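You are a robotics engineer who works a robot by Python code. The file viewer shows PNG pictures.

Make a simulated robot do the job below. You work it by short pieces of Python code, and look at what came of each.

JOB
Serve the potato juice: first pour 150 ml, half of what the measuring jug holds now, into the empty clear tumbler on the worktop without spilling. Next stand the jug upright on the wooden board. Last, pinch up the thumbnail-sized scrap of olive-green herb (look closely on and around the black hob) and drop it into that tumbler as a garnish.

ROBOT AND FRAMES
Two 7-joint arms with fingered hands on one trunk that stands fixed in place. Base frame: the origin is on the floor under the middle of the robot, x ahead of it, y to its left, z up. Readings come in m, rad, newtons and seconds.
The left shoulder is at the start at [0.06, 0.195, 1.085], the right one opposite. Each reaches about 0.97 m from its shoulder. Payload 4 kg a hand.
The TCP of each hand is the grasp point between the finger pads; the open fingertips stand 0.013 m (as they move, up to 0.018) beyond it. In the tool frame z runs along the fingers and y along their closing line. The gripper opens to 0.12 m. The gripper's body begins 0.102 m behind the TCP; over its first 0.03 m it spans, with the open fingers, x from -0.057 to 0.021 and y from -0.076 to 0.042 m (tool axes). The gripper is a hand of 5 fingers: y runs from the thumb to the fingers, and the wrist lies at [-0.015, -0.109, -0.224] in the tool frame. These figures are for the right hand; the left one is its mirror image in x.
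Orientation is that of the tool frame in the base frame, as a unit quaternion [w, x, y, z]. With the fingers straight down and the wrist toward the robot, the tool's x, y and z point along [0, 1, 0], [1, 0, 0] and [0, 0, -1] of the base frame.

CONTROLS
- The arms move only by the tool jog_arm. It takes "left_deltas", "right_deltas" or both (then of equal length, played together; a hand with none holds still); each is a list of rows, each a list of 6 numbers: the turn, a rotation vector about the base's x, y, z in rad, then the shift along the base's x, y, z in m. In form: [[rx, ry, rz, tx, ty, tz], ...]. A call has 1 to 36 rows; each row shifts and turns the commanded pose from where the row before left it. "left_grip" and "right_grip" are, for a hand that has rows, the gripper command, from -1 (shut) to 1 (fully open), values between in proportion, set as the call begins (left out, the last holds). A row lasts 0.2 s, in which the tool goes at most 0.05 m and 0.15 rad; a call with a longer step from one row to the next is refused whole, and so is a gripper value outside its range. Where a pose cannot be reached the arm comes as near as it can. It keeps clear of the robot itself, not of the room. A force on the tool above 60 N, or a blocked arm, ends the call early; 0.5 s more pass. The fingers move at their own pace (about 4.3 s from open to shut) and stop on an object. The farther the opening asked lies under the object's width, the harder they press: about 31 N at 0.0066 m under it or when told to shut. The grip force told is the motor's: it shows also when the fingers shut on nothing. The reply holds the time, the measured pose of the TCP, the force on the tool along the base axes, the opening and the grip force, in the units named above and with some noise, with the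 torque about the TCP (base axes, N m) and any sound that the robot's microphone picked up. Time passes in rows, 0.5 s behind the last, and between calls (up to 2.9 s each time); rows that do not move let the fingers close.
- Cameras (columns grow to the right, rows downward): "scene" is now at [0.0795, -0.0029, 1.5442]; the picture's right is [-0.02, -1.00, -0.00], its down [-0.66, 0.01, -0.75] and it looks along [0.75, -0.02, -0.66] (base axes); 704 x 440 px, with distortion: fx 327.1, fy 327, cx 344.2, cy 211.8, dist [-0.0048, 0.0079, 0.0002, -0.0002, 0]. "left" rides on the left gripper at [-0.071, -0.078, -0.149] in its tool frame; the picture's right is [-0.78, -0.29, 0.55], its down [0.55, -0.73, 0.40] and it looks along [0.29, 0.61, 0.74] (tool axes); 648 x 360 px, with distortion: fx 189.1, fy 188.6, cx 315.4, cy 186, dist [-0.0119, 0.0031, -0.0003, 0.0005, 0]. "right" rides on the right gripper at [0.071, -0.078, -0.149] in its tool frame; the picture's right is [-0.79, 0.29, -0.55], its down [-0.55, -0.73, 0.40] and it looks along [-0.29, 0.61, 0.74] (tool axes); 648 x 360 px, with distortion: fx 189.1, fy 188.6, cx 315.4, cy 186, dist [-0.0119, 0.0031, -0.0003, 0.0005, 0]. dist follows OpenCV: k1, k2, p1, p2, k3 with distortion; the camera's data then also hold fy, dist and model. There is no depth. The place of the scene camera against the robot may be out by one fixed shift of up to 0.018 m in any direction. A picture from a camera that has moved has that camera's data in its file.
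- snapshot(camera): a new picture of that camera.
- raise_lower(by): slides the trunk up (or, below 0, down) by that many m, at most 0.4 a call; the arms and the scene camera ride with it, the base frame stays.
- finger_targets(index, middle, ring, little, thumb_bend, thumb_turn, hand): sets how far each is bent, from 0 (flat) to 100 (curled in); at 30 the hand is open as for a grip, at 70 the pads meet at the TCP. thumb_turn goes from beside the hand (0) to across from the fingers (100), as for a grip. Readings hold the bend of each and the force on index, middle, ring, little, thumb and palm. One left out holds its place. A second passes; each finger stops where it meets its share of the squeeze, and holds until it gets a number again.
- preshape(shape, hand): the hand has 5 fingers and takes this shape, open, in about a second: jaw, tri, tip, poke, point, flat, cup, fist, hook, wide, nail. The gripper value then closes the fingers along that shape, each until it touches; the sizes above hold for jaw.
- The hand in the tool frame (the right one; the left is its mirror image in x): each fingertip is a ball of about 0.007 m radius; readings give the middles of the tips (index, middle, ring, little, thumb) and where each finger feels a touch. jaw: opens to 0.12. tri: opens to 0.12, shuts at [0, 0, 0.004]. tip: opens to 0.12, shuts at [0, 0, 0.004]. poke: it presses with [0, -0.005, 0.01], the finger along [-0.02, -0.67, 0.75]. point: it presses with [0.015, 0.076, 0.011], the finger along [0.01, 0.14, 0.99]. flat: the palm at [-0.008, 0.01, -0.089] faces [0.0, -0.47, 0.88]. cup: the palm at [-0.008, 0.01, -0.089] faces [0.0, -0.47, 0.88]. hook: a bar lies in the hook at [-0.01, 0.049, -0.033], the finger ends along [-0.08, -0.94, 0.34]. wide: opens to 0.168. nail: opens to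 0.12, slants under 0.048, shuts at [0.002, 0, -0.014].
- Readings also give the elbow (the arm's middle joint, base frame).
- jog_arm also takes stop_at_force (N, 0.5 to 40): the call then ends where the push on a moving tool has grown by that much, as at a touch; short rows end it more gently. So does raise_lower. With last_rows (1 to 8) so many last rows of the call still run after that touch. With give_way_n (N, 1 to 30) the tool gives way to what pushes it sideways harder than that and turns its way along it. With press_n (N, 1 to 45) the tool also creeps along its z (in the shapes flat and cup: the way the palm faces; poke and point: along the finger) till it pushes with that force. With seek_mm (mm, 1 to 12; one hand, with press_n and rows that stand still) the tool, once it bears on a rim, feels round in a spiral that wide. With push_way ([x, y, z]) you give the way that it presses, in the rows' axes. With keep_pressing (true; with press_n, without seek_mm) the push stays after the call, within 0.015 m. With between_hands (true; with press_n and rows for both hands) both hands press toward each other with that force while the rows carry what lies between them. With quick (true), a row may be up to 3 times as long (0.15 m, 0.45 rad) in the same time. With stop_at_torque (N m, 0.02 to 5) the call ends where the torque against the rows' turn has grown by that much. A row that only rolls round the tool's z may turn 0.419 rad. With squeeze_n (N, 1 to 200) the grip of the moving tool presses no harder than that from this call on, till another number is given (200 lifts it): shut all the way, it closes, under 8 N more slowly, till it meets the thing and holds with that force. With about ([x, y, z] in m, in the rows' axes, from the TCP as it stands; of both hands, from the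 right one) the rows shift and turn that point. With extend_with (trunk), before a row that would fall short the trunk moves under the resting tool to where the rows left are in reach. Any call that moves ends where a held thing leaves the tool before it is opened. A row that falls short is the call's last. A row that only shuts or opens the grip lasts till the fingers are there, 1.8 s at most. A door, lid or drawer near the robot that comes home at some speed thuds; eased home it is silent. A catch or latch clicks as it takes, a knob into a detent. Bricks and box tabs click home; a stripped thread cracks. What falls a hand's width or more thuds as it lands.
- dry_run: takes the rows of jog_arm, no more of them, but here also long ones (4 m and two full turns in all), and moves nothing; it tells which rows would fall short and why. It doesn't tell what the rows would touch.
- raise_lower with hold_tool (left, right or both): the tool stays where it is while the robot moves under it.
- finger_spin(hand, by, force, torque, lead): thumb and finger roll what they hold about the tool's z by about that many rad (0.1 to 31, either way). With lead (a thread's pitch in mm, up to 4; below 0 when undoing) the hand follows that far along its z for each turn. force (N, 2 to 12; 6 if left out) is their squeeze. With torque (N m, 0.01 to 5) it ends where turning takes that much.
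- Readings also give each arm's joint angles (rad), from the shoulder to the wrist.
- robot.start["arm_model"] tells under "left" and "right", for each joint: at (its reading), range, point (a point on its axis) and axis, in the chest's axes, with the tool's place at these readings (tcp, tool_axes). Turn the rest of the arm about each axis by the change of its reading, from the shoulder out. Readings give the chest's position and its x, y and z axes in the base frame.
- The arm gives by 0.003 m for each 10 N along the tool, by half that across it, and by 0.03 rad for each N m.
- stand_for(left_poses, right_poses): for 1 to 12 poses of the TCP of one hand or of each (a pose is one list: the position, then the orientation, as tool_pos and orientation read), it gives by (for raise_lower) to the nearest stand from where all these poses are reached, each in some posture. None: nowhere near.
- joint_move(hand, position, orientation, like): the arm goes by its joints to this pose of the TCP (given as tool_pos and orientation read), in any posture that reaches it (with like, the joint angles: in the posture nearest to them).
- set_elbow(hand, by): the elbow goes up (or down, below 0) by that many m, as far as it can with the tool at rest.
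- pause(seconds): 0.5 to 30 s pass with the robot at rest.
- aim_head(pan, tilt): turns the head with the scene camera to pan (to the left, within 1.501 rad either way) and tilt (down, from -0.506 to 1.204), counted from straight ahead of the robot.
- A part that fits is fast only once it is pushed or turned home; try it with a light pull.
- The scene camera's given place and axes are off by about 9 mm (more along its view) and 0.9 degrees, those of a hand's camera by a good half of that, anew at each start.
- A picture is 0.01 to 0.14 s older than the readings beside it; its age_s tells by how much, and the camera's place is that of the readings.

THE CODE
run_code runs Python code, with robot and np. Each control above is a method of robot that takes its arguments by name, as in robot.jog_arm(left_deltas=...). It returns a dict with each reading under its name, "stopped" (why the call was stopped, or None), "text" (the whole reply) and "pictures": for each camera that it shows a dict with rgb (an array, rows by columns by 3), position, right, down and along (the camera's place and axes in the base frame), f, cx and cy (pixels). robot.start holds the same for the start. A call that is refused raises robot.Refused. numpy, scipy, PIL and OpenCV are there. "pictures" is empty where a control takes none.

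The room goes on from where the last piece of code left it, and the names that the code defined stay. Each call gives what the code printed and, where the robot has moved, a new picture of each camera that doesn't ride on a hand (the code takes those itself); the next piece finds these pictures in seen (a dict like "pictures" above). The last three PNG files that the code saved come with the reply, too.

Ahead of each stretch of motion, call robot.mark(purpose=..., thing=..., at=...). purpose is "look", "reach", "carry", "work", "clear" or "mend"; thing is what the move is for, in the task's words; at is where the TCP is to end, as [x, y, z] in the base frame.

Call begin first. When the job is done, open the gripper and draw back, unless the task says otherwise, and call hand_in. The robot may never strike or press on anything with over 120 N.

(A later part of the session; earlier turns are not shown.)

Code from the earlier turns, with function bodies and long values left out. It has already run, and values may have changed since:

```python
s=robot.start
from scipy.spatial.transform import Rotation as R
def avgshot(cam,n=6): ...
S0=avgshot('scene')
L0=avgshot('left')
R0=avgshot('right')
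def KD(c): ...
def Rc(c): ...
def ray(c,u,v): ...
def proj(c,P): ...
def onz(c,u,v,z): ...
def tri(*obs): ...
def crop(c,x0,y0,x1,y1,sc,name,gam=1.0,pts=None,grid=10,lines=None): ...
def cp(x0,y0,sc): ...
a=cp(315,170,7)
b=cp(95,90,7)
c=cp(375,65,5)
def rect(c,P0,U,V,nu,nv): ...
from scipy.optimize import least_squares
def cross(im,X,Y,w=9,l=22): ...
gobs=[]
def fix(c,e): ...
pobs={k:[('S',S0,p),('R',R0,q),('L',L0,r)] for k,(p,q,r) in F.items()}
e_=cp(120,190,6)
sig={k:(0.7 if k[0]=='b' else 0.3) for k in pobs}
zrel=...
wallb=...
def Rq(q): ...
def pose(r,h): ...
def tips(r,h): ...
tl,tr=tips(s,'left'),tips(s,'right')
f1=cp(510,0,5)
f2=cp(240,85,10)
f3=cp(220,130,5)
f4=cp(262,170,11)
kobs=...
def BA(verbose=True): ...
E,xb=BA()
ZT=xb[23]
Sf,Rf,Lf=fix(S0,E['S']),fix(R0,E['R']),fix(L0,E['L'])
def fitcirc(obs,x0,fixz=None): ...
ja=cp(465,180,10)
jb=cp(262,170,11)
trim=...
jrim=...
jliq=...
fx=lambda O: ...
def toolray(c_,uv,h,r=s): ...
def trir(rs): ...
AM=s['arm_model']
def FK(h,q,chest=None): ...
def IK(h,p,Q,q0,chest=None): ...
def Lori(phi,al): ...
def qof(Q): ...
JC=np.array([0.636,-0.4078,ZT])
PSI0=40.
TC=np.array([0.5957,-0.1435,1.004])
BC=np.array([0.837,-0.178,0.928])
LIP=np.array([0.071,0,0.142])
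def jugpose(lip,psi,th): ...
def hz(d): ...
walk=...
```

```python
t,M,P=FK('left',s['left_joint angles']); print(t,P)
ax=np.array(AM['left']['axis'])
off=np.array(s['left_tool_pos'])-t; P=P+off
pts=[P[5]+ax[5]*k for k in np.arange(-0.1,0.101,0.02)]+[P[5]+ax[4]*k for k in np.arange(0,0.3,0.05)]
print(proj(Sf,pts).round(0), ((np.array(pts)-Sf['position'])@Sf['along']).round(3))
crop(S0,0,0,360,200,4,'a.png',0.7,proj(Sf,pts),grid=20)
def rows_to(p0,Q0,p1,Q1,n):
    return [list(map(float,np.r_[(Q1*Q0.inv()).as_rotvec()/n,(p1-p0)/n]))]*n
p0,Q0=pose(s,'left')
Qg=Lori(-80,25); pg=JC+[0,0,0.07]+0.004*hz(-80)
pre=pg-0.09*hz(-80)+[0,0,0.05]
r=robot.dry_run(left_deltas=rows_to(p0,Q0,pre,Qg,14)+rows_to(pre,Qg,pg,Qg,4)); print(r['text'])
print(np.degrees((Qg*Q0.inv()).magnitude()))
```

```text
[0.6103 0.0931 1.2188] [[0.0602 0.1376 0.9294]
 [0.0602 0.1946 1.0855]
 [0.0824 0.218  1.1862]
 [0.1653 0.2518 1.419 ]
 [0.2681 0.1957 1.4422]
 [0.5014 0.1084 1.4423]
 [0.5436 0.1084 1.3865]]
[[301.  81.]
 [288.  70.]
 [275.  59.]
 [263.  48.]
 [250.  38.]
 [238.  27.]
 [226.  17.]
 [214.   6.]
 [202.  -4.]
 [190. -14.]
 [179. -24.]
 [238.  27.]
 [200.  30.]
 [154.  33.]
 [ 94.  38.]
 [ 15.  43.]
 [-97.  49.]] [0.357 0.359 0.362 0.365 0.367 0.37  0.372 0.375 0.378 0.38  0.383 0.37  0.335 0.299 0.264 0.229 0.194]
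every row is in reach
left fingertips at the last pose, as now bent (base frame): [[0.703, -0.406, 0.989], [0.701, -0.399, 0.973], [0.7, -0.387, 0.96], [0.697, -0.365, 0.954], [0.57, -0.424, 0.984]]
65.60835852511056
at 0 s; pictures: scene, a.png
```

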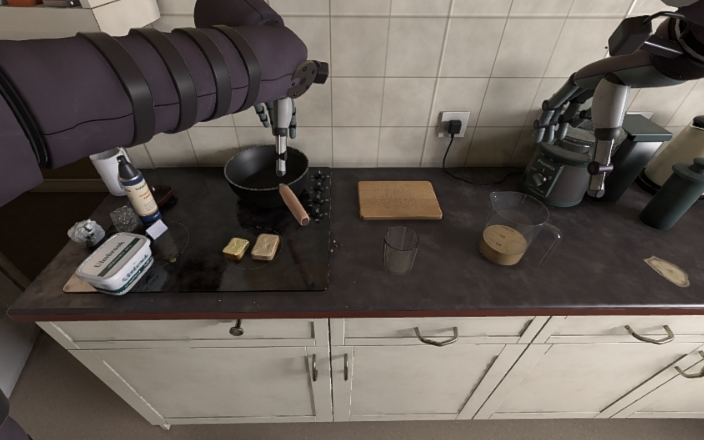

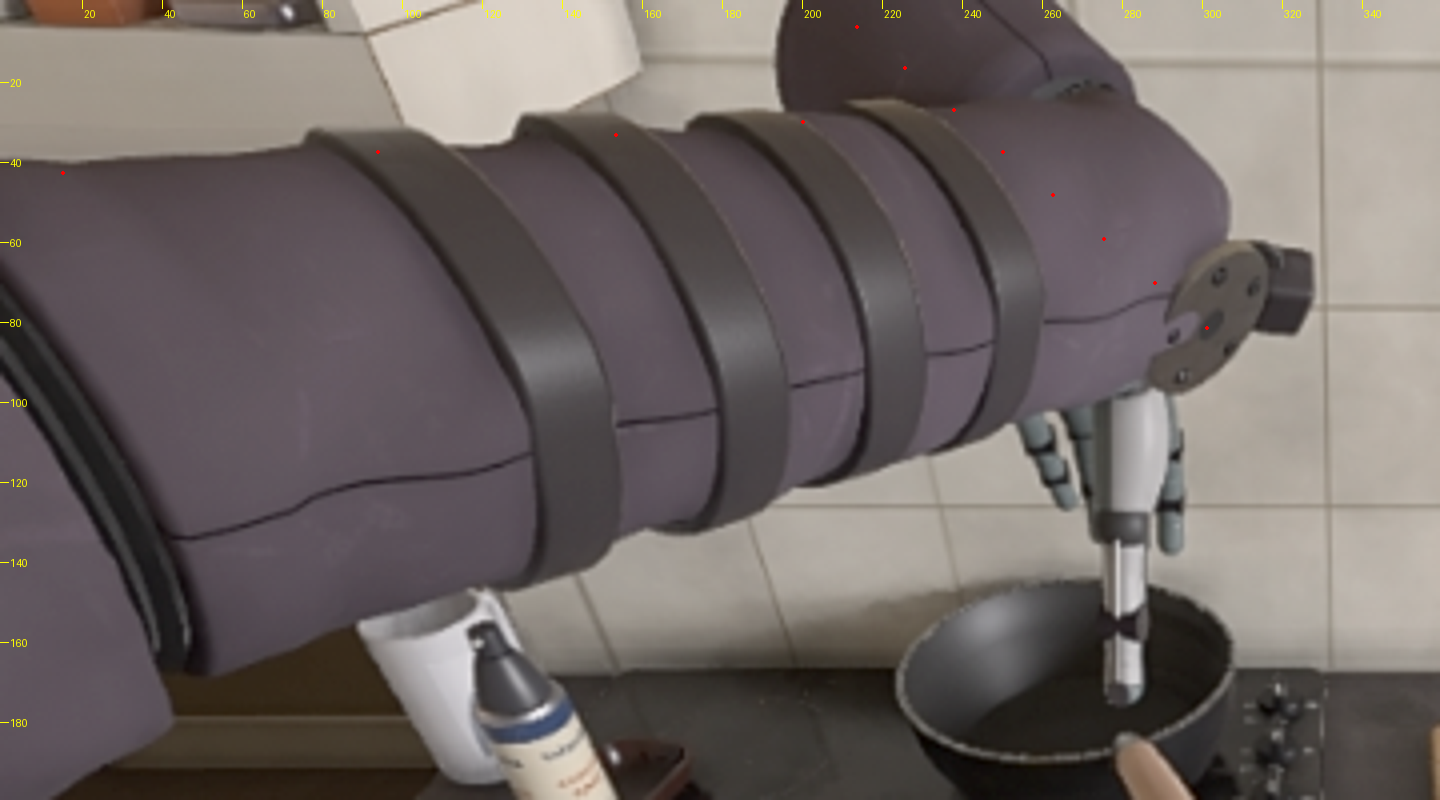

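```python
def chain(l,n=5):
    l=np.array(l,float); return np.vstack([np.linspace(l[i],l[i+1],n) for i in range(len(l)-1)])
def rotyz(ch,c0,ang):
    ch=ch.copy(); d=ch[:,1:3]-c0; cs,sn=np.cos(ang),np.sin(ang); ch[:,1]=c0[0]+d[:,0]*cs+d[:,1]*sn; ch[:,2]=c0[1]-d[:,0]*sn+d[:,1]*cs; return ch
def hand(w=0.12,h='left'):
    an=(w-0.12)/2/0.093
    Fi={'index':[[.014,.028,-.091,.013],[.012,.059,-.046,.0095],[.008,.0676,-.0155,.008],[.006,.067,.005,.007]],
    'middle':[[-.011,.034,-.083,.013],[-.011,.072,-.05,.009],[-.011,.077,-.017,.008],[-.011,.067,.005,.007]],
    'ring':[[-.031,.031,-.087,.013],[-.03,.066,-.052,.009],[-.028,.072,-.02,.008],[-.027,.068,0,.007]],
    'little':[[-.046,.024,-.095,.012],[-.047,.052,-.06,.009],[-.045,.063,-.038,.008],[-.043,.069,-.018,.007]]}
    H={k:rotyz(chain(v),np.array(v[0][1:3]),an) for k,v in Fi.items()}
    H['thumb']=rotyz(chain([[.006,-.024,-.1085,.015],[.006,-.036,-.085,.016],[.005,-.0466,-.061,.012],[.003,-.060,-.026,.0095],[0,-.067,.001,.008]]),np.array([-.024,-.1085]),-an*.88)
    H['palm']=np.vstack([chain([[x,.025,-.095,.015],[x*.75-.004,-.03,-.135,.022]]) for x in(.009,-.008,-.025,-.043)])
    H['wrist']=chain([[-.015,-.05,-.148,.04],[-.015,-.109,-.224,.048],[-.015,-.127,-.248,.048]])
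    H['cam']=np.array([[.076,-.088,-.161,.025]])
    if h=='left': H={k:v*[-1,1,1,1] for k,v in H.items()}
    return H
def place(H,p,Q): return {k:np.c_[p+Q.apply(v[:,:3]),v[:,3]] for k,v in H.items()}
def FKax(h,q,chest=None):
    m=AM[h]; T=np.eye(3); o=[]
    for i in range(7):
        ax=np.array(m['axis'][i]); o.append(T@ax); T=T@R.from_rotvec(ax*(q[i]-m['at'][i])).as_matrix()
    return np.array(o)
def arm(h,q,chest=None):
    P=FK(h,q,chest)[2]; A=FKax(h,q); sg=-1 if h=='left' else 1
    back=A[4]*(1 if h=='left' else -1)
    return {'fore':chain([[*P[3],.07],[*(P[5]+back*.26+sg*A[5]*.04),.052],[*(P[5]+sg*A[5]*.05),.048],[*(P[5]+sg*A[5]*.075),.035]],8),'upper':chain([[*P[1],.06],[*P[3],.07]])}
th_=np.linspace(0,2*np.pi,48,endpoint=False)
def jugcloud():
    L=[]
    for z in np.linspace(0,.142,20):
        r=.049+.0105*z/.142+0.012*np.clip((z-.112)/.03,0,1)*np.clip(1-np.abs((th_+np.pi)%(2*np.pi)-np.pi)/.6,0,1)**1.5
        L.append(np.c_[r*np.cos(th_),r*np.sin(th_),np.full(48,z),np.zeros(48)])
    return {'body':np.vstack(L[:-3]),'rim':np.vstack(L[-3:]),'handle':np.vstack([chain([[-.058,y,.131,.006],[-.092,y,.125,.006],[-.092,y,.025,.006]],12) for y in(-.005,.005)])}
JG=jugcloud()
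def tumb(): return np.vstack([np.c_[TC[0]+r*np.cos(th_),TC[1]+r*np.sin(th_),np.full(48,z),np.zeros(48)] for z,r in zip(np.linspace(ZT,TC[2],10),np.linspace(.034,.04,10))])
PAN=chain([[.615,.07,1.039,.014],[.757,.137,1.027,.014]],12)
from scipy.spatial.distance import cdist
def dist(A,B): return (cdist(A[:,:3],B[:,:3])-A[:,3:]-B[:,3]).min()
def mind(H,B):
    d={k:dist(v,B) for k,v in H.items()}; k=min(d,key=d.get); return f"{k}:{d[k]*1000:.0f}"
def low(H):
    d={k:(v[:,2]-v[:,3]).min()-ZT for k,v in H.items()}; k=min(d,key=d.get); return f"{k}:{d[k]*1000:.0f}"
RH=np.vstack(list({**place(hand(h='right'),*pose(s,'right')),**arm('right',s['right_joint angles'])}.values()))
J0=R.from_euler('z',PSI0,degrees=True); JW=place(JG,JC,J0)
for phi,al,hg,f0 in[(-75,15,.07,.008),(-75,22,.065,.004),(-75,28,.06,0.0)]:
    Qg=Lori(phi,al); pg=JC+[0,0,hg]+f0*hz(phi); gp=J0.inv().apply(pg-JC); gQ=J0.inv()*Qg
    q=np.array(s['left_joint angles']); p0,Q0=pose(s,'left')
    def rep(t,p,Q,extra={}):
        walk(p,Q,5); H={**place(hand(.115),p,Q),**arm('left',q),**extra}
        print('  ',t,'tumb',mind(H,tumb()),'pan',mind(H,PAN),'right',mind(H,RH),'low',low(H),q.round(2))
    print(phi,al,hg,{k:round(dist(v,np.vstack([JW['body'],JW['rim']]))*1000) for k,v in place(hand(.12),pg,Qg).items()},'handle',mind(place(hand(.14),pg,Qg),JW['handle']))
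    rep('grasp',pg,Qg)
    for psi in(40,65):
      for th in(45,60,78):
        o,J=jugpose(TC-0.018*hz(psi)+[0,0,0.03],psi,th); rep((psi,th),o+J.apply(gp),J*gQ)
    for psi in(80,65,50):
        J=R.from_euler('z',psi,degrees=True); rep(('place',psi),BC+J.apply(gp),J*gQ)
```

```text
-75 15 0.07 {'index': 1, 'middle': 8, 'ring': 9, 'little': 14, 'thumb': -3, 'palm': 14, 'wrist': 52, 'cam': 80} handle thumb:17
   grasp tumb wrist:58 pan wrist:265 right fore:72 low little:26 [-1.22  1.41 -0.6   1.28  0.42 -0.48  1.5 ]
   (40, 45) tumb index:7 pan cam:189 right fore:191 low little:36 [-0.72  0.68  0.02  2.25  0.   -0.8   1.93]
   (40, 60) tumb index:15 pan cam:168 right thumb:184 low little:58 [-0.46  0.62  0.29  2.25 -0.04 -0.69  2.07]
   (40, 78) tumb index:27 pan cam:139 right thumb:158 low ring:84 [-0.16  0.61  0.58  2.24 -0.13 -0.59  2.29]
   (65, 45) tumb index:7 pan index:228 right wrist:157 low little:36 [-0.7   0.84  0.26  1.94  0.76 -0.96  1.42]
   (65, 60) tumb index:15 pan cam:225 right thumb:164 low little:58 [-0.58  0.79  0.38  1.97  0.7  -0.91  1.62]
   (65, 78) tumb index:27 pan cam:196 right thumb:138 low ring:84 [-0.44  0.75  0.52  2.01  0.6  -0.88  1.89]
   ('place', 80) tumb wrist:-14 pan fore:138 right fore:200 low little:40 [-0.54  1.27  0.05  0.94  1.07 -0.78  0.23]
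   ('place', 65) tumb wrist:-5 pan wrist:90 right fore:233 low little:40 [-0.44  1.19  0.1   1.08  0.73 -0.57  0.42]
   ('place', 50) tumb fore:41 pan wrist:27 right upper:263 low little:40 [-0.25  1.17  0.3   1.12  0.25 -0.38  0.58]
-75 22 0.065 {'index': 1, 'middle': 7, 'ring': 10, 'little': 17, 'thumb': -2, 'palm': 13, 'wrist': 51, 'cam': 77} handle thumb:21
   grasp tumb wrist:63 pan wrist:268 right fore:43 low little:24 [-1.3   1.46 -0.74  1.3   0.31 -0.34  1.69]
   (40, 45) tumb index:7 pan wrist:181 right fore:203 low little:34 [-0.75  0.64 -0.03  2.25 -0.11 -0.67  1.96]
   (40, 60) tumb index:15 pan cam:167 right thumb:189 low little:56 [-0.44  0.59  0.28  2.25 -0.19 -0.58  2.1 ]
   (40, 78) tumb index:27 pan cam:135 right thumb:161 low ring:83 [-0.08  0.61  0.62  2.24 -0.31 -0.48  2.33]
   (65, 45) tumb index:7 pan index:225 right fore:170 low little:34 [-0.77  0.78  0.15  1.95  0.8  -0.78  1.38]
   (65, 60) tumb index:15 pan cam:220 right thumb:168 low little:56 [-0.61  0.74  0.32  1.98  0.69 -0.76  1.58]
   (65, 78) tumb index:27 pan cam:188 right thumb:139 low ring:83 [-0.41  0.71  0.51  2.03  0.54 -0.75  1.87]
   ('place', 80) tumb wrist:3 pan fore:143 right fore:192 low little:39 [-0.55  1.24  0.01  0.91  1.28 -0.74 -0.01]
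   ('place', 65) tumb wrist:14 pan wrist:96 right fore:228 low little:39 [-0.45  1.16  0.06  1.03  1.01 -0.48  0.1 ]
   ('place', 50) tumb wrist:53 pan wrist:36 right upper:261 low little:39 [-0.3   1.15  0.21  1.04  0.64 -0.24  0.21]
-75 28 0.06 {'index': 2, 'middle': 8, 'ring': 10, 'little': 20, 'thumb': -1, 'palm': 11, 'wrist': 49, 'cam': 74} handle thumb:24
   grasp tumb wrist:69 pan wrist:274 right fore:33 low little:23 [-1.34  1.48 -0.81  1.32  0.15 -0.25  1.83]
   (40, 45) tumb index:7 pan wrist:174 right fore:213 low little:31 [-0.75  0.62 -0.06  2.24 -0.21 -0.56  1.98]
   (40, 60) tumb index:16 pan wrist:164 right thumb:194 low little:53 [-0.39  0.58  0.3   2.24 -0.32 -0.48  2.14]
   (40, 78) tumb index:27 pan cam:135 right thumb:164 low ring:81 [ 0.02  0.63  0.69  2.23 -0.47 -0.38  2.36]
   (65, 45) tumb index:7 pan palm:223 right fore:164 low little:31 [-0.87  0.75  0.01  1.94  0.82 -0.61  1.35]
   (65, 60) tumb index:16 pan cam:217 right fore:169 low little:53 [-0.65  0.7   0.24  1.99  0.67 -0.62  1.56]
   (65, 78) tumb index:27 pan cam:183 right thumb:141 low ring:81 [-0.38  0.68  0.51  2.04  0.48 -0.64  1.85]
   ('place', 80) tumb wrist:16 pan fore:147 right fore:187 low little:37 [-0.56  1.23 -0.03  0.88  1.48 -0.71 -0.23]
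   ('place', 65) tumb wrist:27 pan wrist:104 right fore:230 low little:37 [-0.45  1.15  0.04  0.99  1.3  -0.44 -0.23]
   ('place', 50) tumb wrist:60 pan wrist:49 right upper:260 low little:37 [-0.34  1.14  0.05  0.95  1.45 -0.1  -0.55]
at 0 s; pictures: none, as the robot has not moved
```

```python
from scipy.spatial.transform import Slerp
from scipy.interpolate import PchipInterpolator
def path(keys,v=0.035,w=0.11,ease=True):
    """smooth path through key poses -> list of poses"""
    P=np.array([k[0] for k in keys]); Qs=R.concatenate([k[1] for k in keys])
    d=[max(np.linalg.norm(P[i+1]-P[i])/v,(Qs[i+1]*Qs[i].inv()).magnitude()/w,1e-3) for i in range(len(P)-1)]
    t=np.r_[0,np.cumsum(d)]; n=max(1,int(np.ceil(t[-1])))
    st=np.ones(n)
    if ease and n>=2: st=np.r_[.35,.7,np.ones(max(n-2,0)),.7,.35]
    u=np.cumsum(st)/st.sum()*t[-1]; u[-1]=t[-1]
    f=PchipInterpolator(t,P); sl=Slerp(t,Qs)
    return [keys[0]]+[(f(x),sl(x)) for x in u]
def rows(ps): return [list(map(float,np.r_[(ps[i+1][1]*ps[i][1].inv()).as_rotvec(),ps[i+1][0]-ps[i][0]])) for i in range(len(ps)-1)]
def check(ps,w,q0,obst,extra=None,every=1):
    q=np.array(q0)
    for i,(p,Q) in enumerate(ps):
        q,e=IK('left',p,Q,q)
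        if i%every and i!=len(ps)-1: continue
        H={**place(hand(w),p,Q),**arm('left',q)}
        if extra: H.update(extra(p,Q))
        print(i,p.round(3),' '.join(f"{k}={mind(H,B)}" for k,B in obst.items()),'low',low(H),f"e{e:.1f}")
PHI=-72
Qg=Lori(PHI,22); pg=JC+[0,0,.066]+.005*hz(PHI)
pre=pg-0.075*hz(PHI)+[0,0,0.055]
p0,Q0=pose(s,'left')
mid=np.array([0.605,-0.20,1.135])
ps1=path([(p0,Q0),(mid,Slerp([0,1],R.concatenate([Q0,Qg]))(0.8)),(pre,Qg)],v=0.04)
ps2=path([(pre,Qg),(pg-0.03*hz(PHI)+[0,0,0.013],Qg),(pg,Qg)],v=0.015)
pr0,Qr0=pose(s,'right'); pr1=pr0+[0.03,-0.17,0.0]; Qr1=R.from_euler('z',25,degrees=True)*Qr0
RH1=np.vstack(list(place(hand(h='right'),pr1,Qr1).values()))
check(ps1+ps2[1:],0.16,s['left_joint angles'],{'tumb':tumb(),'pan':PAN,'jug':np.vstack(list(JW.values())),'right':RH1})
```

```text
0 [0.612 0.093 1.215] tumb=thumb:294 pan=middle:166 jug=index:462 right=cam:426 low upper:112 e0.0
1 [0.611 0.082 1.215] tumb=thumb:287 pan=middle:166 jug=index:453 right=cam:420 low upper:112 e0.0
2 [0.61  0.06  1.214] tumb=thumb:272 pan=middle:166 jug=index:434 right=cam:409 low upper:112 e0.0
3 [0.608 0.029 1.21 ] tumb=thumb:250 pan=ring:166 jug=index:408 right=cam:393 low upper:112 e0.0
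4 [ 0.607 -0.002  1.204] tumb=thumb:229 pan=ring:164 jug=index:380 right=cam:376 low upper:112 e0.0
5 [ 0.606 -0.033  1.197] tumb=thumb:209 pan=ring:165 jug=thumb:351 right=cam:360 low upper:112 e0.0
6 [ 0.606 -0.064  1.187] tumb=thumb:191 pan=little:163 jug=thumb:319 right=cam:344 low upper:112 e0.0
7 [ 0.605 -0.095  1.177] tumb=thumb:174 pan=little:164 jug=thumb:286 right=cam:327 low upper:112 e0.0
8 [ 0.605 -0.125  1.165] tumb=thumb:161 pan=little:163 jug=thumb:254 right=cam:311 low upper:112 e0.0
9 [ 0.605 -0.156  1.153] tumb=ring:143 pan=little:165 jug=thumb:222 right=thumb:292 low upper:112 e0.0
10 [ 0.605 -0.187  1.14 ] tumb=little:124 pan=palm:170 jug=thumb:191 right=thumb:270 low upper:112 e0.0
11 [ 0.605 -0.218  1.127] tumb=little:106 pan=palm:182 jug=thumb:160 right=thumb:251 low upper:112 e0.0
12 [ 0.606 -0.248  1.108] tumb=little:88 pan=palm:197 jug=thumb:128 right=thumb:239 low upper:112 e0.0
13 [ 0.609 -0.279  1.086] tumb=little:67 pan=palm:215 jug=thumb:97 right=cam:222 low upper:112 e0.0
14 [ 0.611 -0.309  1.062] tumb=little:47 pan=wrist:226 jug=thumb:69 right=cam:208 low upper:112 e0.0
15 [ 0.613 -0.331  1.044] tumb=palm:40 pan=wrist:236 jug=index:51 right=cam:202 low little:95 e0.0
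16 [ 0.614 -0.341  1.035] tumb=palm:40 pan=wrist:241 jug=index:43 right=cam:200 low little:85 e0.0
17 [ 0.615 -0.344  1.031] tumb=palm:40 pan=wrist:242 jug=index:42 right=cam:200 low little:81 e0.0
18 [ 0.617 -0.35   1.023] tumb=palm:41 pan=wrist:244 jug=index:40 right=cam:199 low little:74 e0.0
19 [ 0.62  -0.359  1.013] tumb=palm:45 pan=wrist:248 jug=index:37 right=cam:198 low little:64 e0.0
20 [ 0.623 -0.368  1.005] tumb=palm:50 pan=wrist:254 jug=index:34 right=cam:196 low little:55 e0.0
21 [ 0.626 -0.378  0.997] tumb=wrist:56 pan=wrist:260 jug=index:30 right=cam:194 low little:47 e0.0
22 [ 0.63  -0.388  0.99 ] tumb=wrist:60 pan=wrist:266 jug=thumb:25 right=cam:192 low little:41 e0.0
23 [ 0.633 -0.4    0.985] tumb=wrist:66 pan=wrist:273 jug=index:17 right=cam:189 low little:35 e0.0
24 [ 0.636 -0.408  0.981] tumb=wrist:71 pan=wrist:279 jug=index:10 right=cam:186 low little:32 e0.0
25 [ 0.638 -0.413  0.98 ] tumb=wrist:73 pan=wrist:282 jug=index:7 right=cam:185 low little:30 e0.0
at 0 s; pictures: none, as the robot has not moved
```

```python
def show(r,h='left',keys=('tool_pos','orientation','force','wrist_torque','width','grip_force','finger forces','joint angles','elbow')):
    print('t',r['time_s'],'stopped',r['stopped']); print('; '.join(f"{k} {r.get(h+'_'+k)}" for k in keys))
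    known=('left_','right_','time_s','stopped','text','pictures','chest axes','head','trunk')
    print({k:v for k,v in r.items() if not k.startswith(known) or (k.startswith(h) and k not in s)})
pre=pg-0.085*hz(PHI)+[0,0,0.065]
ps1=path([(p0,Q0),(mid,Slerp([0,1],R.concatenate([Q0,Qg]))(0.8)),(pre,Qg)],v=0.04)
lr=rows(ps1); rr=rows(path([(pr0,Qr0),(pr1,Qr1)],v=0.025)); rr+= [[0.]*6]*(len(lr)-len(rr))
print(robot.dry_run(left_deltas=lr,right_deltas=rr)['text'])
robot.mark(purpose='reach',thing='measuring jug',at=list(map(float,pg)))
r=robot.preshape(shape='wide',hand='left'); print(r['left_fingertips'],r['left_width'])
r=robot.jog_arm(left_deltas=lr,right_deltas=rr); show(r); show(r,'right')
r1=r; S1,L1,R1=avgshot('scene',4),avgshot('left',4),avgshot('right',4)
def circ(c0,rad,n=36,J=None):
    t=np.linspace(0,2*np.pi,n,endpoint=False); P=np.c_[rad*np.cos(t),rad*np.sin(t),0*t]
    return np.array(c0)+(P if J is None else J.apply(P))
mod=np.vstack([circ(JC+[0,0,.143],.059),circ(JC+[0,0,.043],.0508),JC+J0.apply(LIP),JW['handle'][::3,:3],circ(TC,.0386)])
def vis(c_,P): 
    X=(P-c_['position'])@Rc(c_); return proj(c_,P[X[:,2]>0.02])
crop(L1,0,0,648,360,2,'a.png',0.7,vis(fix(L1,E['L']),mod),grid=50)
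crop(R1,0,0,648,360,2,'b.png',0.7,vis(fix(R1,E['R']),mod),grid=50)
```

```text
every row is in reach
left fingertips at the last pose, as now bent (base frame): [[0.676, -0.316, 1.051], [0.674, -0.31, 1.035], [0.671, -0.3, 1.021], [0.665, -0.278, 1.014], [0.547, -0.353, 1.046]]
right fingertips at the last pose, as now bent (base frame): [[0.539, -0.443, 1.291], [0.546, -0.459, 1.291], [0.555, -0.474, 1.296], [0.562, -0.487, 1.314], [0.42, -0.505, 1.294]]
[[-0.0058, 0.0897, -0.0123], [0.0109, 0.0899, -0.011], [0.0276, 0.0894, -0.0156], [0.0463, 0.087, -0.0319], [0.0001, -0.0897, -0.0152]] 0.1657
t 6.2 stopped None
tool_pos [0.6107, -0.3308, 1.0431]; orientation [0.451, 0.485, 0.674, -0.328]; force [0.7, 0.6, 1.0]; wrist_torque [0.0, -0.01, 0.02]; width 0.1678; grip_force 0.0; finger forces [0.1, 0.0, 0.0, 0.0, 0.0, 0.1]; joint angles [0.058, 1.37, 1.0, 1.794, -2.808, 1.025, 3.011]; elbow [0.4091, 0.2036, 1.1365]
{"left joints allow a turn about the tool's z of": [0.0, -1.396], "right joints allow a turn about the tool's z of": [2.443, -0.524], 'chest position': [0.0016, -0.0007, 1.0848]}
t 6.2 stopped None
tool_pos [0.4815, -0.4792, 1.2984]; orientation [-0.002, 0.539, 0.842, 0.0]; force [0.1, 0.5, -0.2]; wrist_torque [0.01, -0.03, 0.0]; width 0.1198; grip_force 0.1; finger forces [0.1, 0.0, 0.0, 0.0, 0.0, 0.0]; joint angles [0.145, 0.058, -0.176, 1.068, 0.148, 1.454, -0.827]; elbow [0.1156, -0.327, 1.4117]
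{"left joints allow a turn about the tool's z of": [0.0, -1.396], "right joints allow a turn about the tool's z of": [2.443, -0.524], 'chest position': [0.0016, -0.0007, 1.0848]}
at 6 s; pictures: scene, a.png, b.png
```

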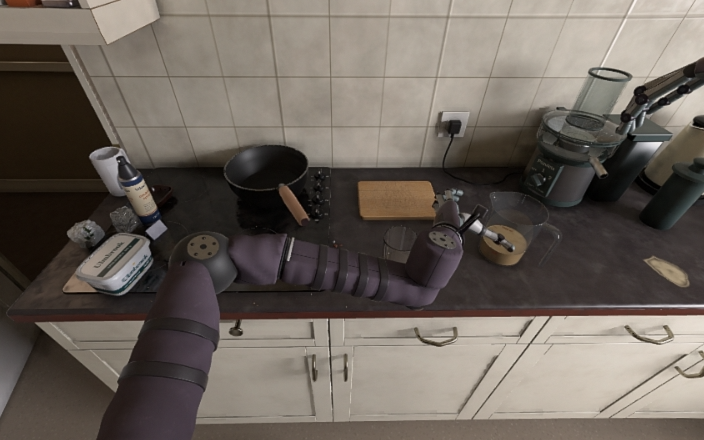

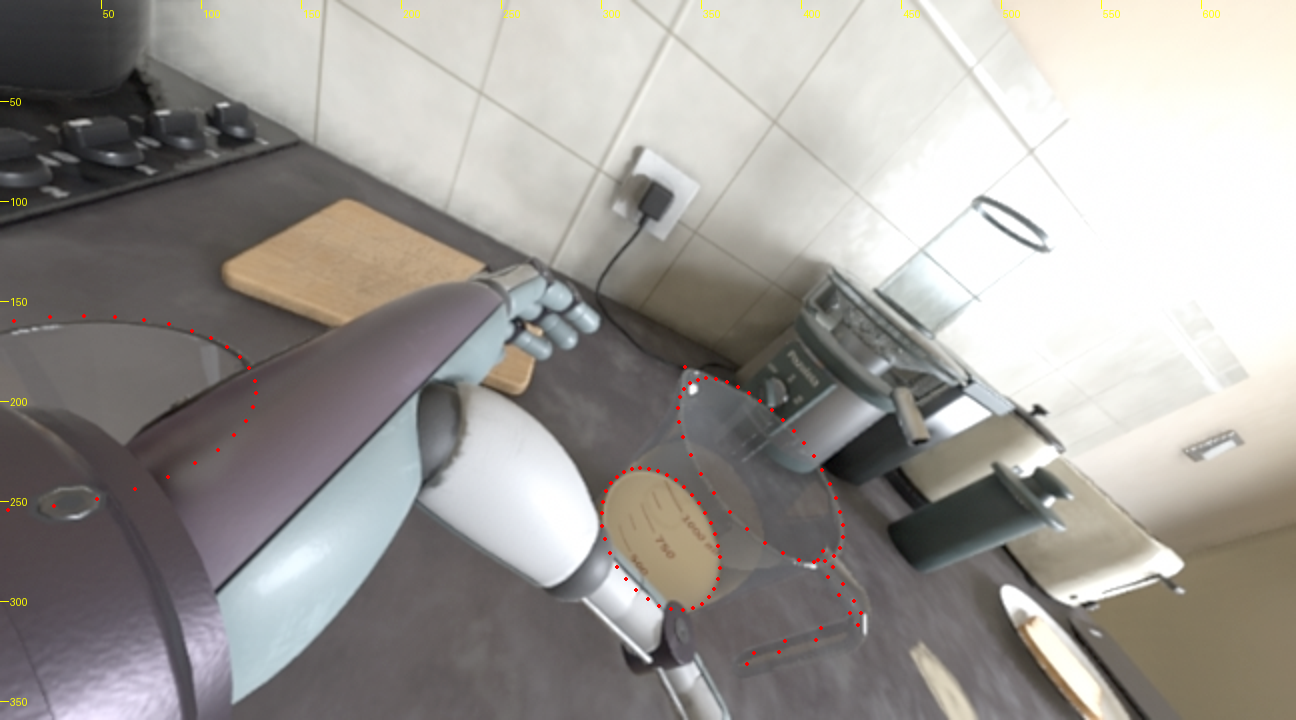

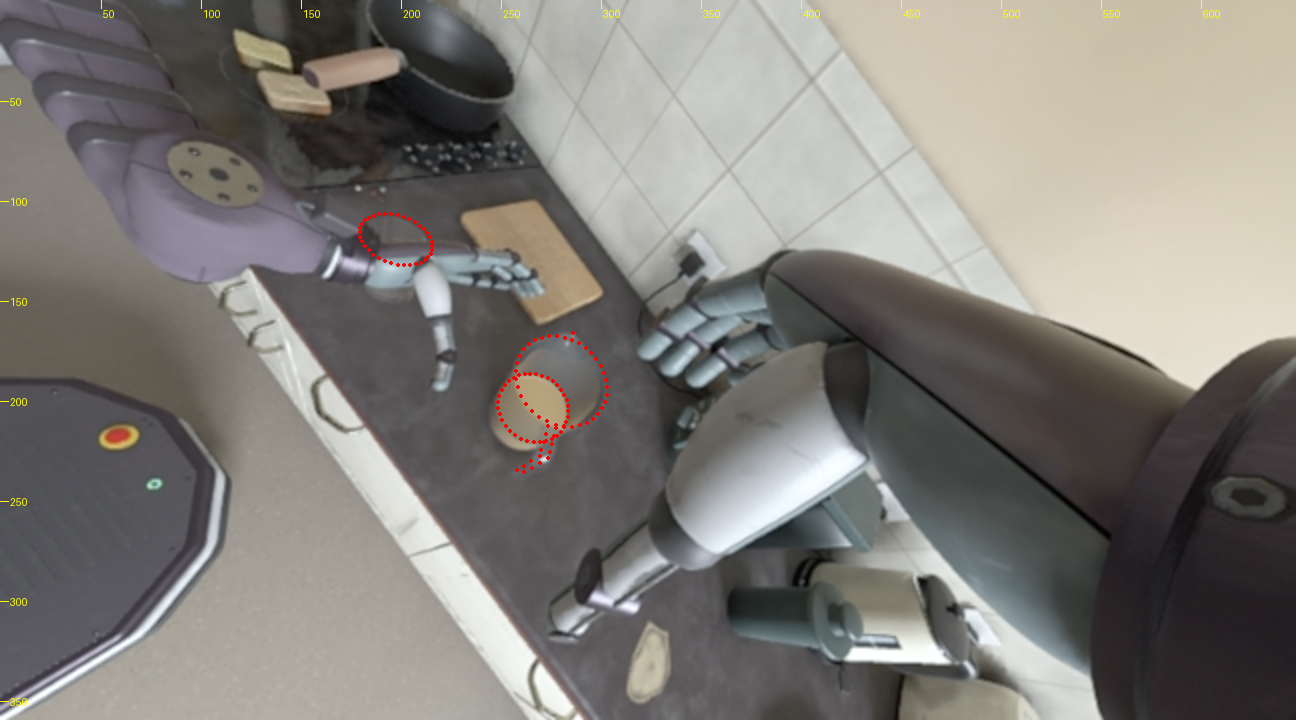

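```python
gp=J0.inv().apply(pg-JC); gQ=J0.inv()*Qg
def tcp_of(o,J): return (o+J.apply(gp),J*gQ)
pc,Qc=pose(r1,'left'); qc=np.array(r1['left_joint angles'])
keys=[(pc,Qc),(pg,Qg),(pg+[0,0,.06],Qg)]+[tcp_of(*jugpose(TC-0.018*hz(55)+[0,0,dz],55,th)) for th,dz in((20,.08),(55,.03),(78,.03))]
print(robot.dry_run(left_deltas=rows(keys))['text'])
RH1=np.vstack(list({**place(hand(h='right'),*pose(r1,'right')),**arm('right',r1['right_joint angles'])}.values()))
JALL=np.vstack(list(JW.values()))
def IKe(p,Q,q0,ez):
    lo,hi=np.array(AM['left']['range']).T
    def res(q):
        t,M,P=FK('left',q); return np.r_[(t-p)*100,(M*Q.inv()).as_rotvec()*30,(q-q0)*0.02,(P[3][2]-ez)*20]
    return least_squares(res,q0,bounds=(lo,hi)).x
def jsim(qa,qb):
    for t in np.linspace(0,1,11):
        q=qa+(qb-qa)*t; p,Q,P=FK('left',q); H={**place(hand(.168),p,Q),**arm('left',q)}
        print('   ',round(t,1),p.round(3),'tumb',mind(H,tumb()),'jug',mind(H,JALL),'right',mind(H,RH1),'low',low(H))
for dz in(0.0,0.06):
  for ez in(1.2,1.29):
    qb=IKe(pre+[0,0,dz],Qg,np.array([-.4,1.1,.4,1.7,.3,-.8,.6]),ez); print(dz,ez,qb.round(2),FK('left',qb)[2][3]); jsim(qc,qb)
```

```text
left hand would fall short: row 3, 4, 5 (row 3: joint 5, 7 at its end (1 is at the shoulder); short by 0.061 m and 0.14 rad; another posture of the arm reaches the last pose; with extend_with the robot looks for a place from which the rows are in reach)
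left fingertips at the last pose, as now bent (base frame): [[0.575, -0.226, 1.01], [0.561, -0.234, 1.004], [0.546, -0.239, 0.996], [0.523, -0.232, 0.986], [0.492, -0.216, 1.171]]
0.0 1.2 [-0.05  1.23  1.1   1.59  0.65 -0.91 -0.35] [0.3952 0.1813 1.2   ]
    0.0 [ 0.608 -0.329  1.046] tumb palm:39 jug index:55 right cam:208 low fore:97
    0.1 [ 0.577 -0.344  0.994] tumb palm:35 jug index:21 right cam:200 low little:44
    0.2 [ 0.532 -0.357  0.973] tumb palm:47 jug index:-5 right cam:201 low little:15
    0.3 [ 0.491 -0.371  0.982] tumb wrist:56 jug index:-1 right cam:203 low little:14
    0.4 [ 0.467 -0.384  1.013] tumb wrist:57 jug middle:12 right cam:208 low little:40
    0.5 [ 0.464 -0.394  1.053] tumb wrist:55 jug middle:7 right cam:216 low little:83
    0.6 [ 0.484 -0.4    1.091] tumb wrist:52 jug little:-5 right index:184 low upper:112
    0.7 [ 0.522 -0.398  1.114] tumb wrist:55 jug little:3 right index:171 low upper:112
    0.8 [ 0.565 -0.387  1.114] tumb wrist:65 jug little:10 right thumb:196 low upper:112
    0.9 [ 0.6   -0.364  1.089] tumb palm:65 jug ring:19 right thumb:208 low upper:112
    1.0 [ 0.611 -0.332  1.045] tumb palm:40 jug index:53 right cam:207 low little:96
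0.0 1.29 [-0.36  0.98  0.62  1.57  0.75 -0.72  0.03] [0.3426 0.132  1.29  ]
    0.0 [ 0.608 -0.329  1.046] tumb palm:39 jug index:55 right cam:208 low fore:97
    0.1 [ 0.579 -0.342  0.983] tumb palm:33 jug index:27 right cam:201 low little:35
    0.2 [ 0.538 -0.35   0.947] tumb palm:43 jug index:1 right cam:205 low ring:-9
    0.3 [ 0.499 -0.358  0.938] tumb wrist:48 jug index:5 right cam:210 low ring:-28
    0.4 [ 0.472 -0.37   0.952] tumb wrist:48 jug index:21 right cam:211 low little:-22
    0.5 [ 0.464 -0.383  0.979] tumb wrist:47 jug middle:21 right cam:212 low little:0
    0.6 [ 0.477 -0.395  1.009] tumb wrist:47 jug middle:3 right cam:215 low little:33
    0.7 [ 0.506 -0.399  1.036] tumb wrist:52 jug ring:-7 right cam:218 low little:65
    0.8 [ 0.545 -0.391  1.053] tumb wrist:58 jug ring:-5 right cam:219 low little:89
    0.9 [ 0.585 -0.368  1.056] tumb palm:58 jug middle:-2 right cam:215 low little:99
    1.0 [ 0.611 -0.332  1.045] tumb palm:40 jug index:53 right cam:207 low little:96
0.06 1.2 [-0.02  1.23  1.26  1.54  0.75 -0.95 -0.55] [0.3954 0.1903 1.2   ]
    0.0 [ 0.608 -0.329  1.046] tumb palm:39 jug index:55 right cam:208 low fore:97
    0.1 [ 0.578 -0.345  1.001] tumb palm:38 jug index:20 right cam:197 low little:51
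    0.2 [ 0.534 -0.36   0.989] tumb palm:51 jug middle:-6 right cam:194 low little:31
    0.3 [ 0.494 -0.375  1.009] tumb wrist:68 jug middle:-6 right cam:194 low little:42
    0.4 [ 0.472 -0.388  1.051] tumb wrist:75 jug middle:3 right cam:199 low little:82
    0.5 [ 0.473 -0.397  1.102] tumb wrist:77 jug little:5 right index:168 low upper:112
    0.6 [ 0.497 -0.399  1.147] tumb wrist:78 jug little:40 right index:125 low upper:112
    0.7 [ 0.537 -0.394  1.175] tumb wrist:86 jug little:65 right index:122 low upper:112
    0.8 [ 0.581 -0.38   1.177] tumb wrist:102 jug little:75 right thumb:143 low upper:112
    0.9 [ 0.611 -0.358  1.151] tumb palm:111 jug little:74 right thumb:154 low upper:112
    1.0 [ 0.611 -0.332  1.105] tumb palm:90 jug middle:68 right cam:184 low upper:112
0.06 1.29 [-0.25  0.96  0.83  1.52  0.9  -0.74 -0.25] [0.3475 0.1609 1.29  ]
    0.0 [ 0.608 -0.329  1.046] tumb palm:39 jug index:55 right cam:208 low fore:97
    0.1 [ 0.584 -0.339  0.99 ] tumb palm:31 jug index:31 right cam:199 low little:43
    0.2 [ 0.546 -0.347  0.964] tumb palm:37 jug index:-1 right cam:199 low ring:8
    0.3 [ 0.509 -0.357  0.967] tumb palm:48 jug index:-6 right cam:199 low little:2
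    0.4 [ 0.485 -0.37   0.993] tumb wrist:57 jug middle:3 right cam:199 low little:20
    0.5 [ 0.481 -0.384  1.031] tumb wrist:64 jug middle:-1 right cam:201 low little:57
    0.6 [ 0.496 -0.393  1.071] tumb wrist:72 jug ring:-7 right index:205 low little:102
    0.7 [ 0.526 -0.395  1.105] tumb wrist:82 jug little:-1 right index:186 low upper:112
    0.8 [ 0.564 -0.385  1.123] tumb wrist:95 jug little:21 right thumb:183 low upper:112
    0.9 [ 0.597 -0.363  1.123] tumb palm:100 jug ring:43 right thumb:177 low upper:112
    1.0 [ 0.611 -0.332  1.105] tumb palm:90 jug middle:68 right cam:184 low upper:112
at 6 s; pictures: scene
```

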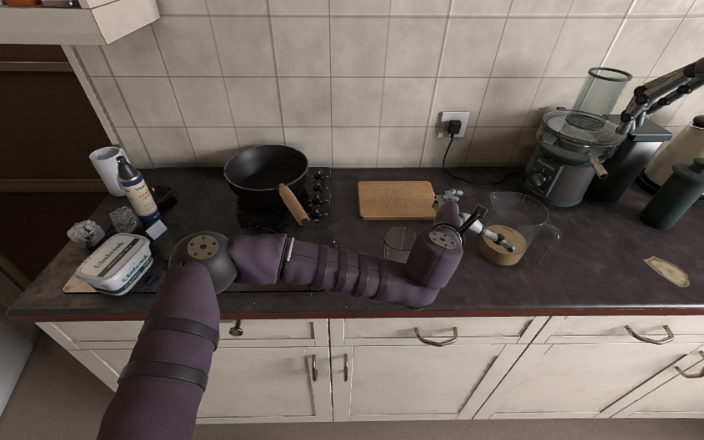

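```python
qm=qc.copy(); qm[5]=0.45; qm[4]+=0.1; qm[6]-=0.15
pm,Qm,_=FK('left',qm); pm=pm+[0,0.05,0.07]
psA=path([(pc,Qc),(pm,Qm)],v=0.035,w=0.12)
check(psA,.168,qc,{'tumb':tumb(),'jug':JALL,'right':RH1})
print(robot.dry_run(left_deltas=rows(psA))['text'])
qa=IKe(pm,Qm,np.clip(qm,-2.8,2.95),1.15); print(qa)
pre2=pg-0.12*hz(PHI)+[0,0,0.11]
for ez in(1.22,1.28):
    qb=IKe(pre2,Qg,np.array([-.4,1.1,.4,1.7,.3,-.8,.6]),ez); print(ez,qb.round(2),FK('left',qb)[2][3]); jsim(qa,qb)
```

```text
0 [ 0.611 -0.331  1.043] tumb=palm:38 jug=index:55 right=cam:207 low little:94 e0.0
1 [ 0.602 -0.332  1.048] tumb=palm:42 jug=index:48 right=cam:209 low little:98 e0.0
2 [ 0.585 -0.334  1.057] tumb=palm:50 jug=index:37 right=cam:212 low little:105 e0.0
3 [ 0.561 -0.336  1.07 ] tumb=palm:62 jug=middle:24 right=cam:218 low upper:112 e0.0
4 [ 0.537 -0.339  1.083] tumb=palm:76 jug=middle:15 right=cam:222 low upper:112 e0.0
5 [ 0.513 -0.342  1.095] tumb=palm:92 jug=ring:19 right=index:214 low upper:112 e0.0
6 [ 0.496 -0.343  1.105] tumb=palm:103 jug=ring:23 right=index:200 low upper:112 e0.0
7 [ 0.487 -0.344  1.109] tumb=palm:109 jug=ring:28 right=index:194 low upper:112 e0.0
every row is in reach
left fingertips at the last pose, as now bent (base frame): [[0.577, -0.358, 1.111], [0.577, -0.351, 1.095], [0.579, -0.342, 1.081], [0.583, -0.318, 1.07], [0.404, -0.308, 1.129]]
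[ 0.1926  1.3048  1.2154  1.94   -2.3851  0.5488  2.5551]
1.22 [ 0.04  1.14  1.19  1.68  0.74 -0.93 -0.42] [0.387  0.2197 1.22  ]
    0.0 [ 0.487 -0.344  1.109] tumb palm:109 jug ring:28 right index:194 low upper:112
    0.1 [ 0.462 -0.35   1.101] tumb palm:113 jug ring:33 right index:189 low upper:112
    0.2 [ 0.443 -0.354  1.11 ] tumb palm:120 jug little:46 right index:176 low upper:112
    0.3 [ 0.436 -0.357  1.131] tumb wrist:120 jug little:56 right index:153 low upper:112
    0.4 [ 0.443 -0.36   1.157] tumb wrist:113 jug little:68 right index:123 low upper:112
    0.5 [ 0.465 -0.361  1.179] tumb wrist:105 jug little:80 right index:97 low upper:112
    0.6 [ 0.499 -0.359  1.192] tumb wrist:103 jug little:87 right index:100 low upper:112
    0.7 [ 0.538 -0.353  1.19 ] tumb wrist:105 jug little:89 right index:136 low upper:112
    0.8 [ 0.574 -0.341  1.171] tumb wrist:108 jug little:84 right thumb:167 low upper:112
    0.9 [ 0.598 -0.322  1.136] tumb palm:92 jug ring:82 right thumb:186 low upper:112
    1.0 [ 0.6   -0.298  1.09 ] tumb little:64 jug middle:89 right cam:221 low upper:112
1.28 [-0.11  0.96  0.94  1.67  0.81 -0.8  -0.22] [0.3563 0.1979 1.28  ]
    0.0 [ 0.487 -0.344  1.109] tumb palm:109 jug ring:28 right index:194 low upper:112
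    0.1 [ 0.463 -0.351  1.09 ] tumb palm:108 jug middle:29 right index:199 low upper:112
    0.2 [ 0.445 -0.355  1.089] tumb palm:111 jug middle:37 right index:196 low upper:112
    0.3 [ 0.436 -0.36   1.099] tumb wrist:111 jug middle:47 right index:185 low upper:112
    0.4 [ 0.441 -0.364  1.116] tumb wrist:105 jug little:44 right index:168 low upper:112
    0.5 [ 0.46  -0.368  1.133] tumb wrist:100 jug little:37 right index:148 low upper:112
    0.6 [ 0.489 -0.368  1.145] tumb wrist:98 jug little:40 right index:139 low upper:112
    0.7 [ 0.525 -0.363  1.148] tumb wrist:99 jug little:44 right index:156 low upper:112
    0.8 [ 0.56  -0.349  1.14 ] tumb palm:96 jug little:48 right thumb:189 low upper:112
    0.9 [ 0.588 -0.327  1.119] tumb palm:84 jug ring:63 right thumb:198 low upper:112
    1.0 [ 0.6   -0.298  1.09 ] tumb little:64 jug middle:89 right cam:221 low upper:112
at 6 s; pictures: scene
```

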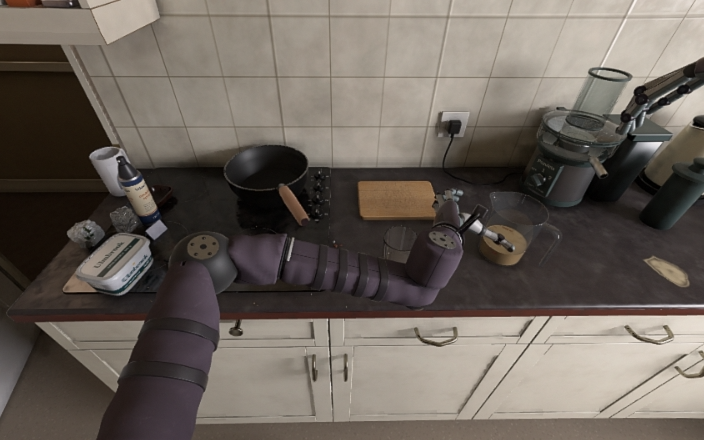

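```python
pm=FK('left',qm)[0]+[0,0.07,0.10]
psA=path([(pc,Qc),(pm,Qm)],v=0.04,w=0.13)
check(psA,.168,qc,{'tumb':tumb(),'jug':JALL,'right':RH1})
robot.mark(purpose='mend',thing='measuring jug',at=list(map(float,pre2)))
r=robot.jog_arm(left_deltas=rows(psA)); show(r)
qa=np.array(r['left_joint angles'])
for ez in(1.22,1.27):
    qb=IKe(pre2,Qg,np.array([-.4,1.1,.4,1.7,.3,-.8,.6]),ez); print(ez,qb.round(2),FK('left',qb)[2][3]); jsim(qa,qb)
r2=r; L2=avgshot('left',4); S2=avgshot('scene',4)
crop(L2,0,0,648,360,2,'a.png',0.7,vis(fix(L2,E['L']),mod),grid=50)
```

```text
0 [ 0.611 -0.331  1.043] tumb=palm:38 jug=index:55 right=cam:207 low little:94 e0.0
1 [ 0.602 -0.33   1.05 ] tumb=palm:42 jug=index:50 right=cam:209 low little:100 e0.0
2 [ 0.585 -0.329  1.063] tumb=palm:52 jug=index:42 right=cam:214 low little:111 e0.0
3 [ 0.561 -0.328  1.082] tumb=palm:68 jug=middle:34 right=cam:221 low upper:112 e0.0
4 [ 0.537 -0.327  1.1  ] tumb=little:85 jug=middle:35 right=thumb:225 low upper:112 e0.0
5 [ 0.513 -0.326  1.119] tumb=little:103 jug=ring:44 right=index:204 low upper:112 e0.0
6 [ 0.496 -0.325  1.132] tumb=little:117 jug=ring:53 right=index:187 low upper:112 e0.0
7 [ 0.487 -0.324  1.139] tumb=little:124 jug=ring:59 right=index:179 low upper:112 e0.0
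t 8.2 stopped None
tool_pos [0.4859, -0.3251, 1.1429]; orientation [0.31, 0.624, 0.528, -0.485]; force [-0.7, -0.3, -0.1]; wrist_torque [0.0, 0.01, 0.01]; width 0.1678; grip_force 0.0; finger forces [0.0, 0.0, 0.1, 0.0, 0.0, 0.0]; joint angles [0.248, 1.318, 1.36, 1.984, -2.234, 0.637, 2.393]; elbow [0.4005, 0.2686, 1.1421]
{"left joints allow a turn about the tool's z of": [6.283, -2.443], 'chest position': [0.0008, -0.002, 1.0831]}
1.22 [ 0.04  1.14  1.19  1.68  0.74 -0.93 -0.42] [0.387  0.2197 1.22  ]
    0.0 [ 0.484 -0.323  1.147] tumb little:130 jug ring:67 right index:172 low upper:112
    0.1 [ 0.453 -0.333  1.135] tumb palm:134 jug ring:63 right index:167 low upper:112
    0.2 [ 0.43  -0.34   1.141] tumb palm:142 jug little:72 right index:154 low upper:112
    0.3 [ 0.421 -0.346  1.159] tumb wrist:144 jug little:86 right index:133 low upper:112
    0.4 [ 0.427 -0.351  1.18 ] tumb wrist:134 jug little:98 right index:106 low upper:112
    0.5 [ 0.45  -0.355  1.198] tumb wrist:123 jug little:103 right index:81 low upper:112
    0.6 [ 0.485 -0.356  1.207] tumb wrist:117 jug little:104 right index:84 low upper:112
    0.7 [ 0.526 -0.353  1.201] tumb wrist:117 jug little:98 right index:122 low upper:112
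    0.8 [ 0.565 -0.342  1.178] tumb palm:116 jug little:86 right thumb:166 low upper:112
    0.9 [ 0.593 -0.324  1.139] tumb palm:96 jug ring:81 right thumb:184 low upper:112
    1.0 [ 0.6   -0.298  1.09 ] tumb little:64 jug middle:89 right cam:221 low upper:112
1.27 [-0.08  0.99  0.99  1.67  0.8  -0.82 -0.25] [0.3625 0.2028 1.27  ]
    0.0 [ 0.484 -0.323  1.147] tumb little:130 jug ring:67 right index:172 low upper:112
    0.1 [ 0.453 -0.335  1.126] tumb palm:129 jug ring:57 right index:175 low upper:112
    0.2 [ 0.43  -0.343  1.123] tumb palm:134 jug little:65 right index:171 low upper:112
    0.3 [ 0.419 -0.35   1.131] tumb palm:136 jug little:73 right index:161 low upper:112
    0.4 [ 0.423 -0.357  1.146] tumb wrist:127 jug little:74 right index:143 low upper:112
    0.5 [ 0.442 -0.364  1.159] tumb wrist:119 jug little:69 right index:122 low upper:112
    0.6 [ 0.474 -0.366  1.167] tumb wrist:113 jug little:64 right index:115 low upper:112
    0.7 [ 0.512 -0.363  1.165] tumb wrist:112 jug little:61 right index:136 low upper:112
    0.8 [ 0.552 -0.351  1.15 ] tumb palm:105 jug little:55 right index:181 low upper:112
    0.9 [ 0.584 -0.329  1.124] tumb palm:88 jug ring:64 right thumb:194 low upper:112
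    1.0 [ 0.6   -0.298  1.09 ] tumb little:64 jug middle:89 right cam:221 low upper:112
at 8 s; pictures: scene, a.png
```

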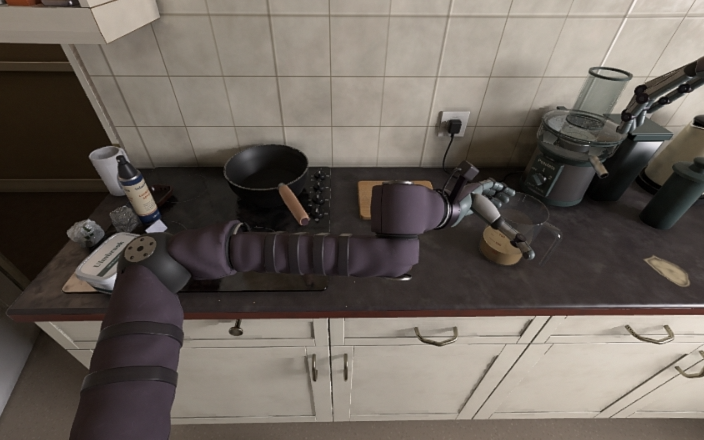

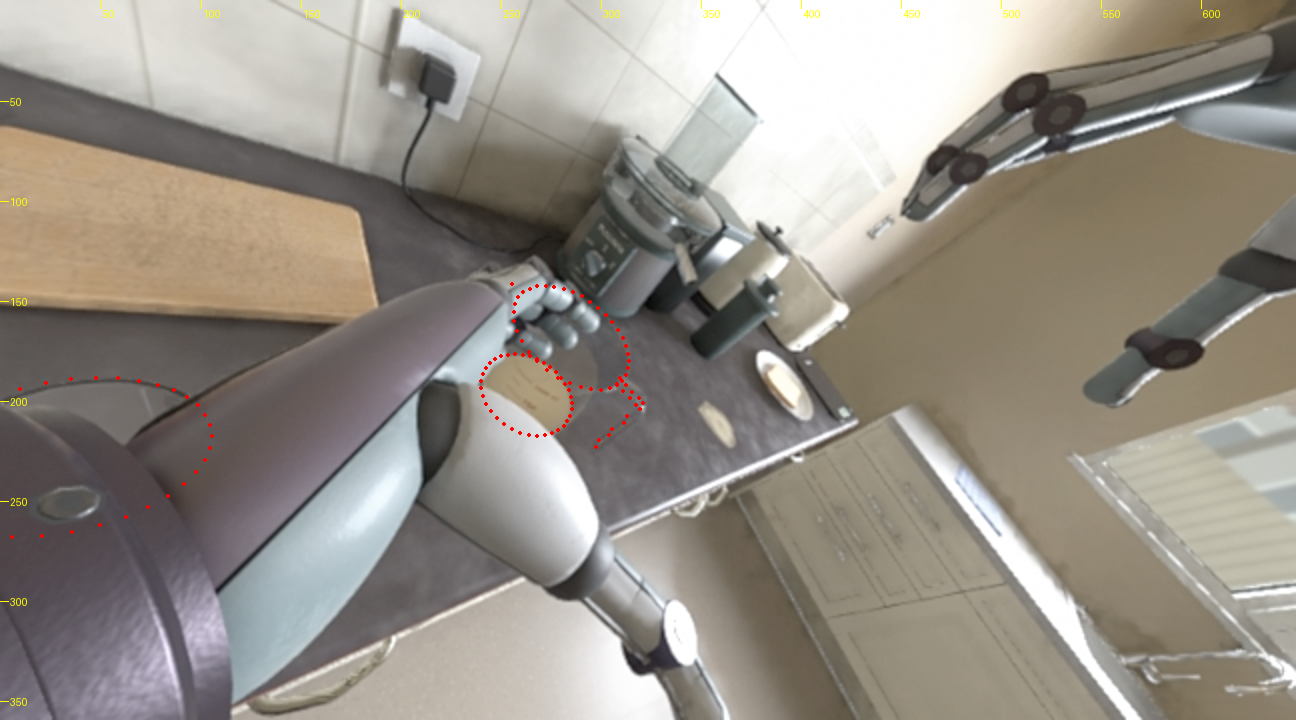

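```python
qb=IKe(pre2,Qg,np.array([-.4,1.1,.4,1.7,.3,-.8,.6]),1.26)
r=robot.joint_move(hand='left',position=list(map(float,pre2)),orientation=qof(Qg),like=list(map(float,qb))); show(r); r3=r
pc,Qc=pose(r,'left')
keys=[(pc,Qc),(pg,Qg),(pg+[0,0,.06],Qg)]+[tcp_of(*jugpose(TC-0.018*hz(55)+[0,0,dz],55,th)) for th,dz in((20,.08),(55,.03),(78,.03),(20,.12))]+[tcp_of(BC+[0,0,dz],R.from_euler('z',52,degrees=True)) for dz in(.1,0)]
print(robot.dry_run(left_deltas=rows(keys))['text'])
S3,L3,R3=avgshot('scene',4),avgshot('left',4),avgshot('right',4)
crop(L3,0,0,648,360,2,'a.png',0.7,vis(fix(L3,E['L']),mod),grid=50)
crop(L3,270,180,410,345,7,'b.png',0.8)
crop(S3,55,135,215,305,7,'c.png',0.7)
```

```text
t 12.8 stopped None
tool_pos [0.6015, -0.2984, 1.0905]; orientation [0.454, 0.487, 0.669, -0.329]; force [0.8, -0.1, 0.0]; wrist_torque [0.01, 0.03, -0.02]; width 0.1678; grip_force 0.0; finger forces [0.1, 0.1, 0.0, 0.0, 0.0, 0.1]; joint angles [-0.077, 0.983, 0.988, 1.681, 0.792, -0.822, -0.244]; elbow [0.3607, 0.2014, 1.2711]
{'chest position': [0.001, -0.0008, 1.084]}
every row is in reach
left fingertips at the last pose, as now bent (base frame): [[0.913, -0.129, 1.003], [0.909, -0.123, 0.988], [0.905, -0.114, 0.974], [0.892, -0.093, 0.964], [0.754, -0.215, 0.999]]
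at 13 s; pictures: scene, a.png, b.png, c.png
```

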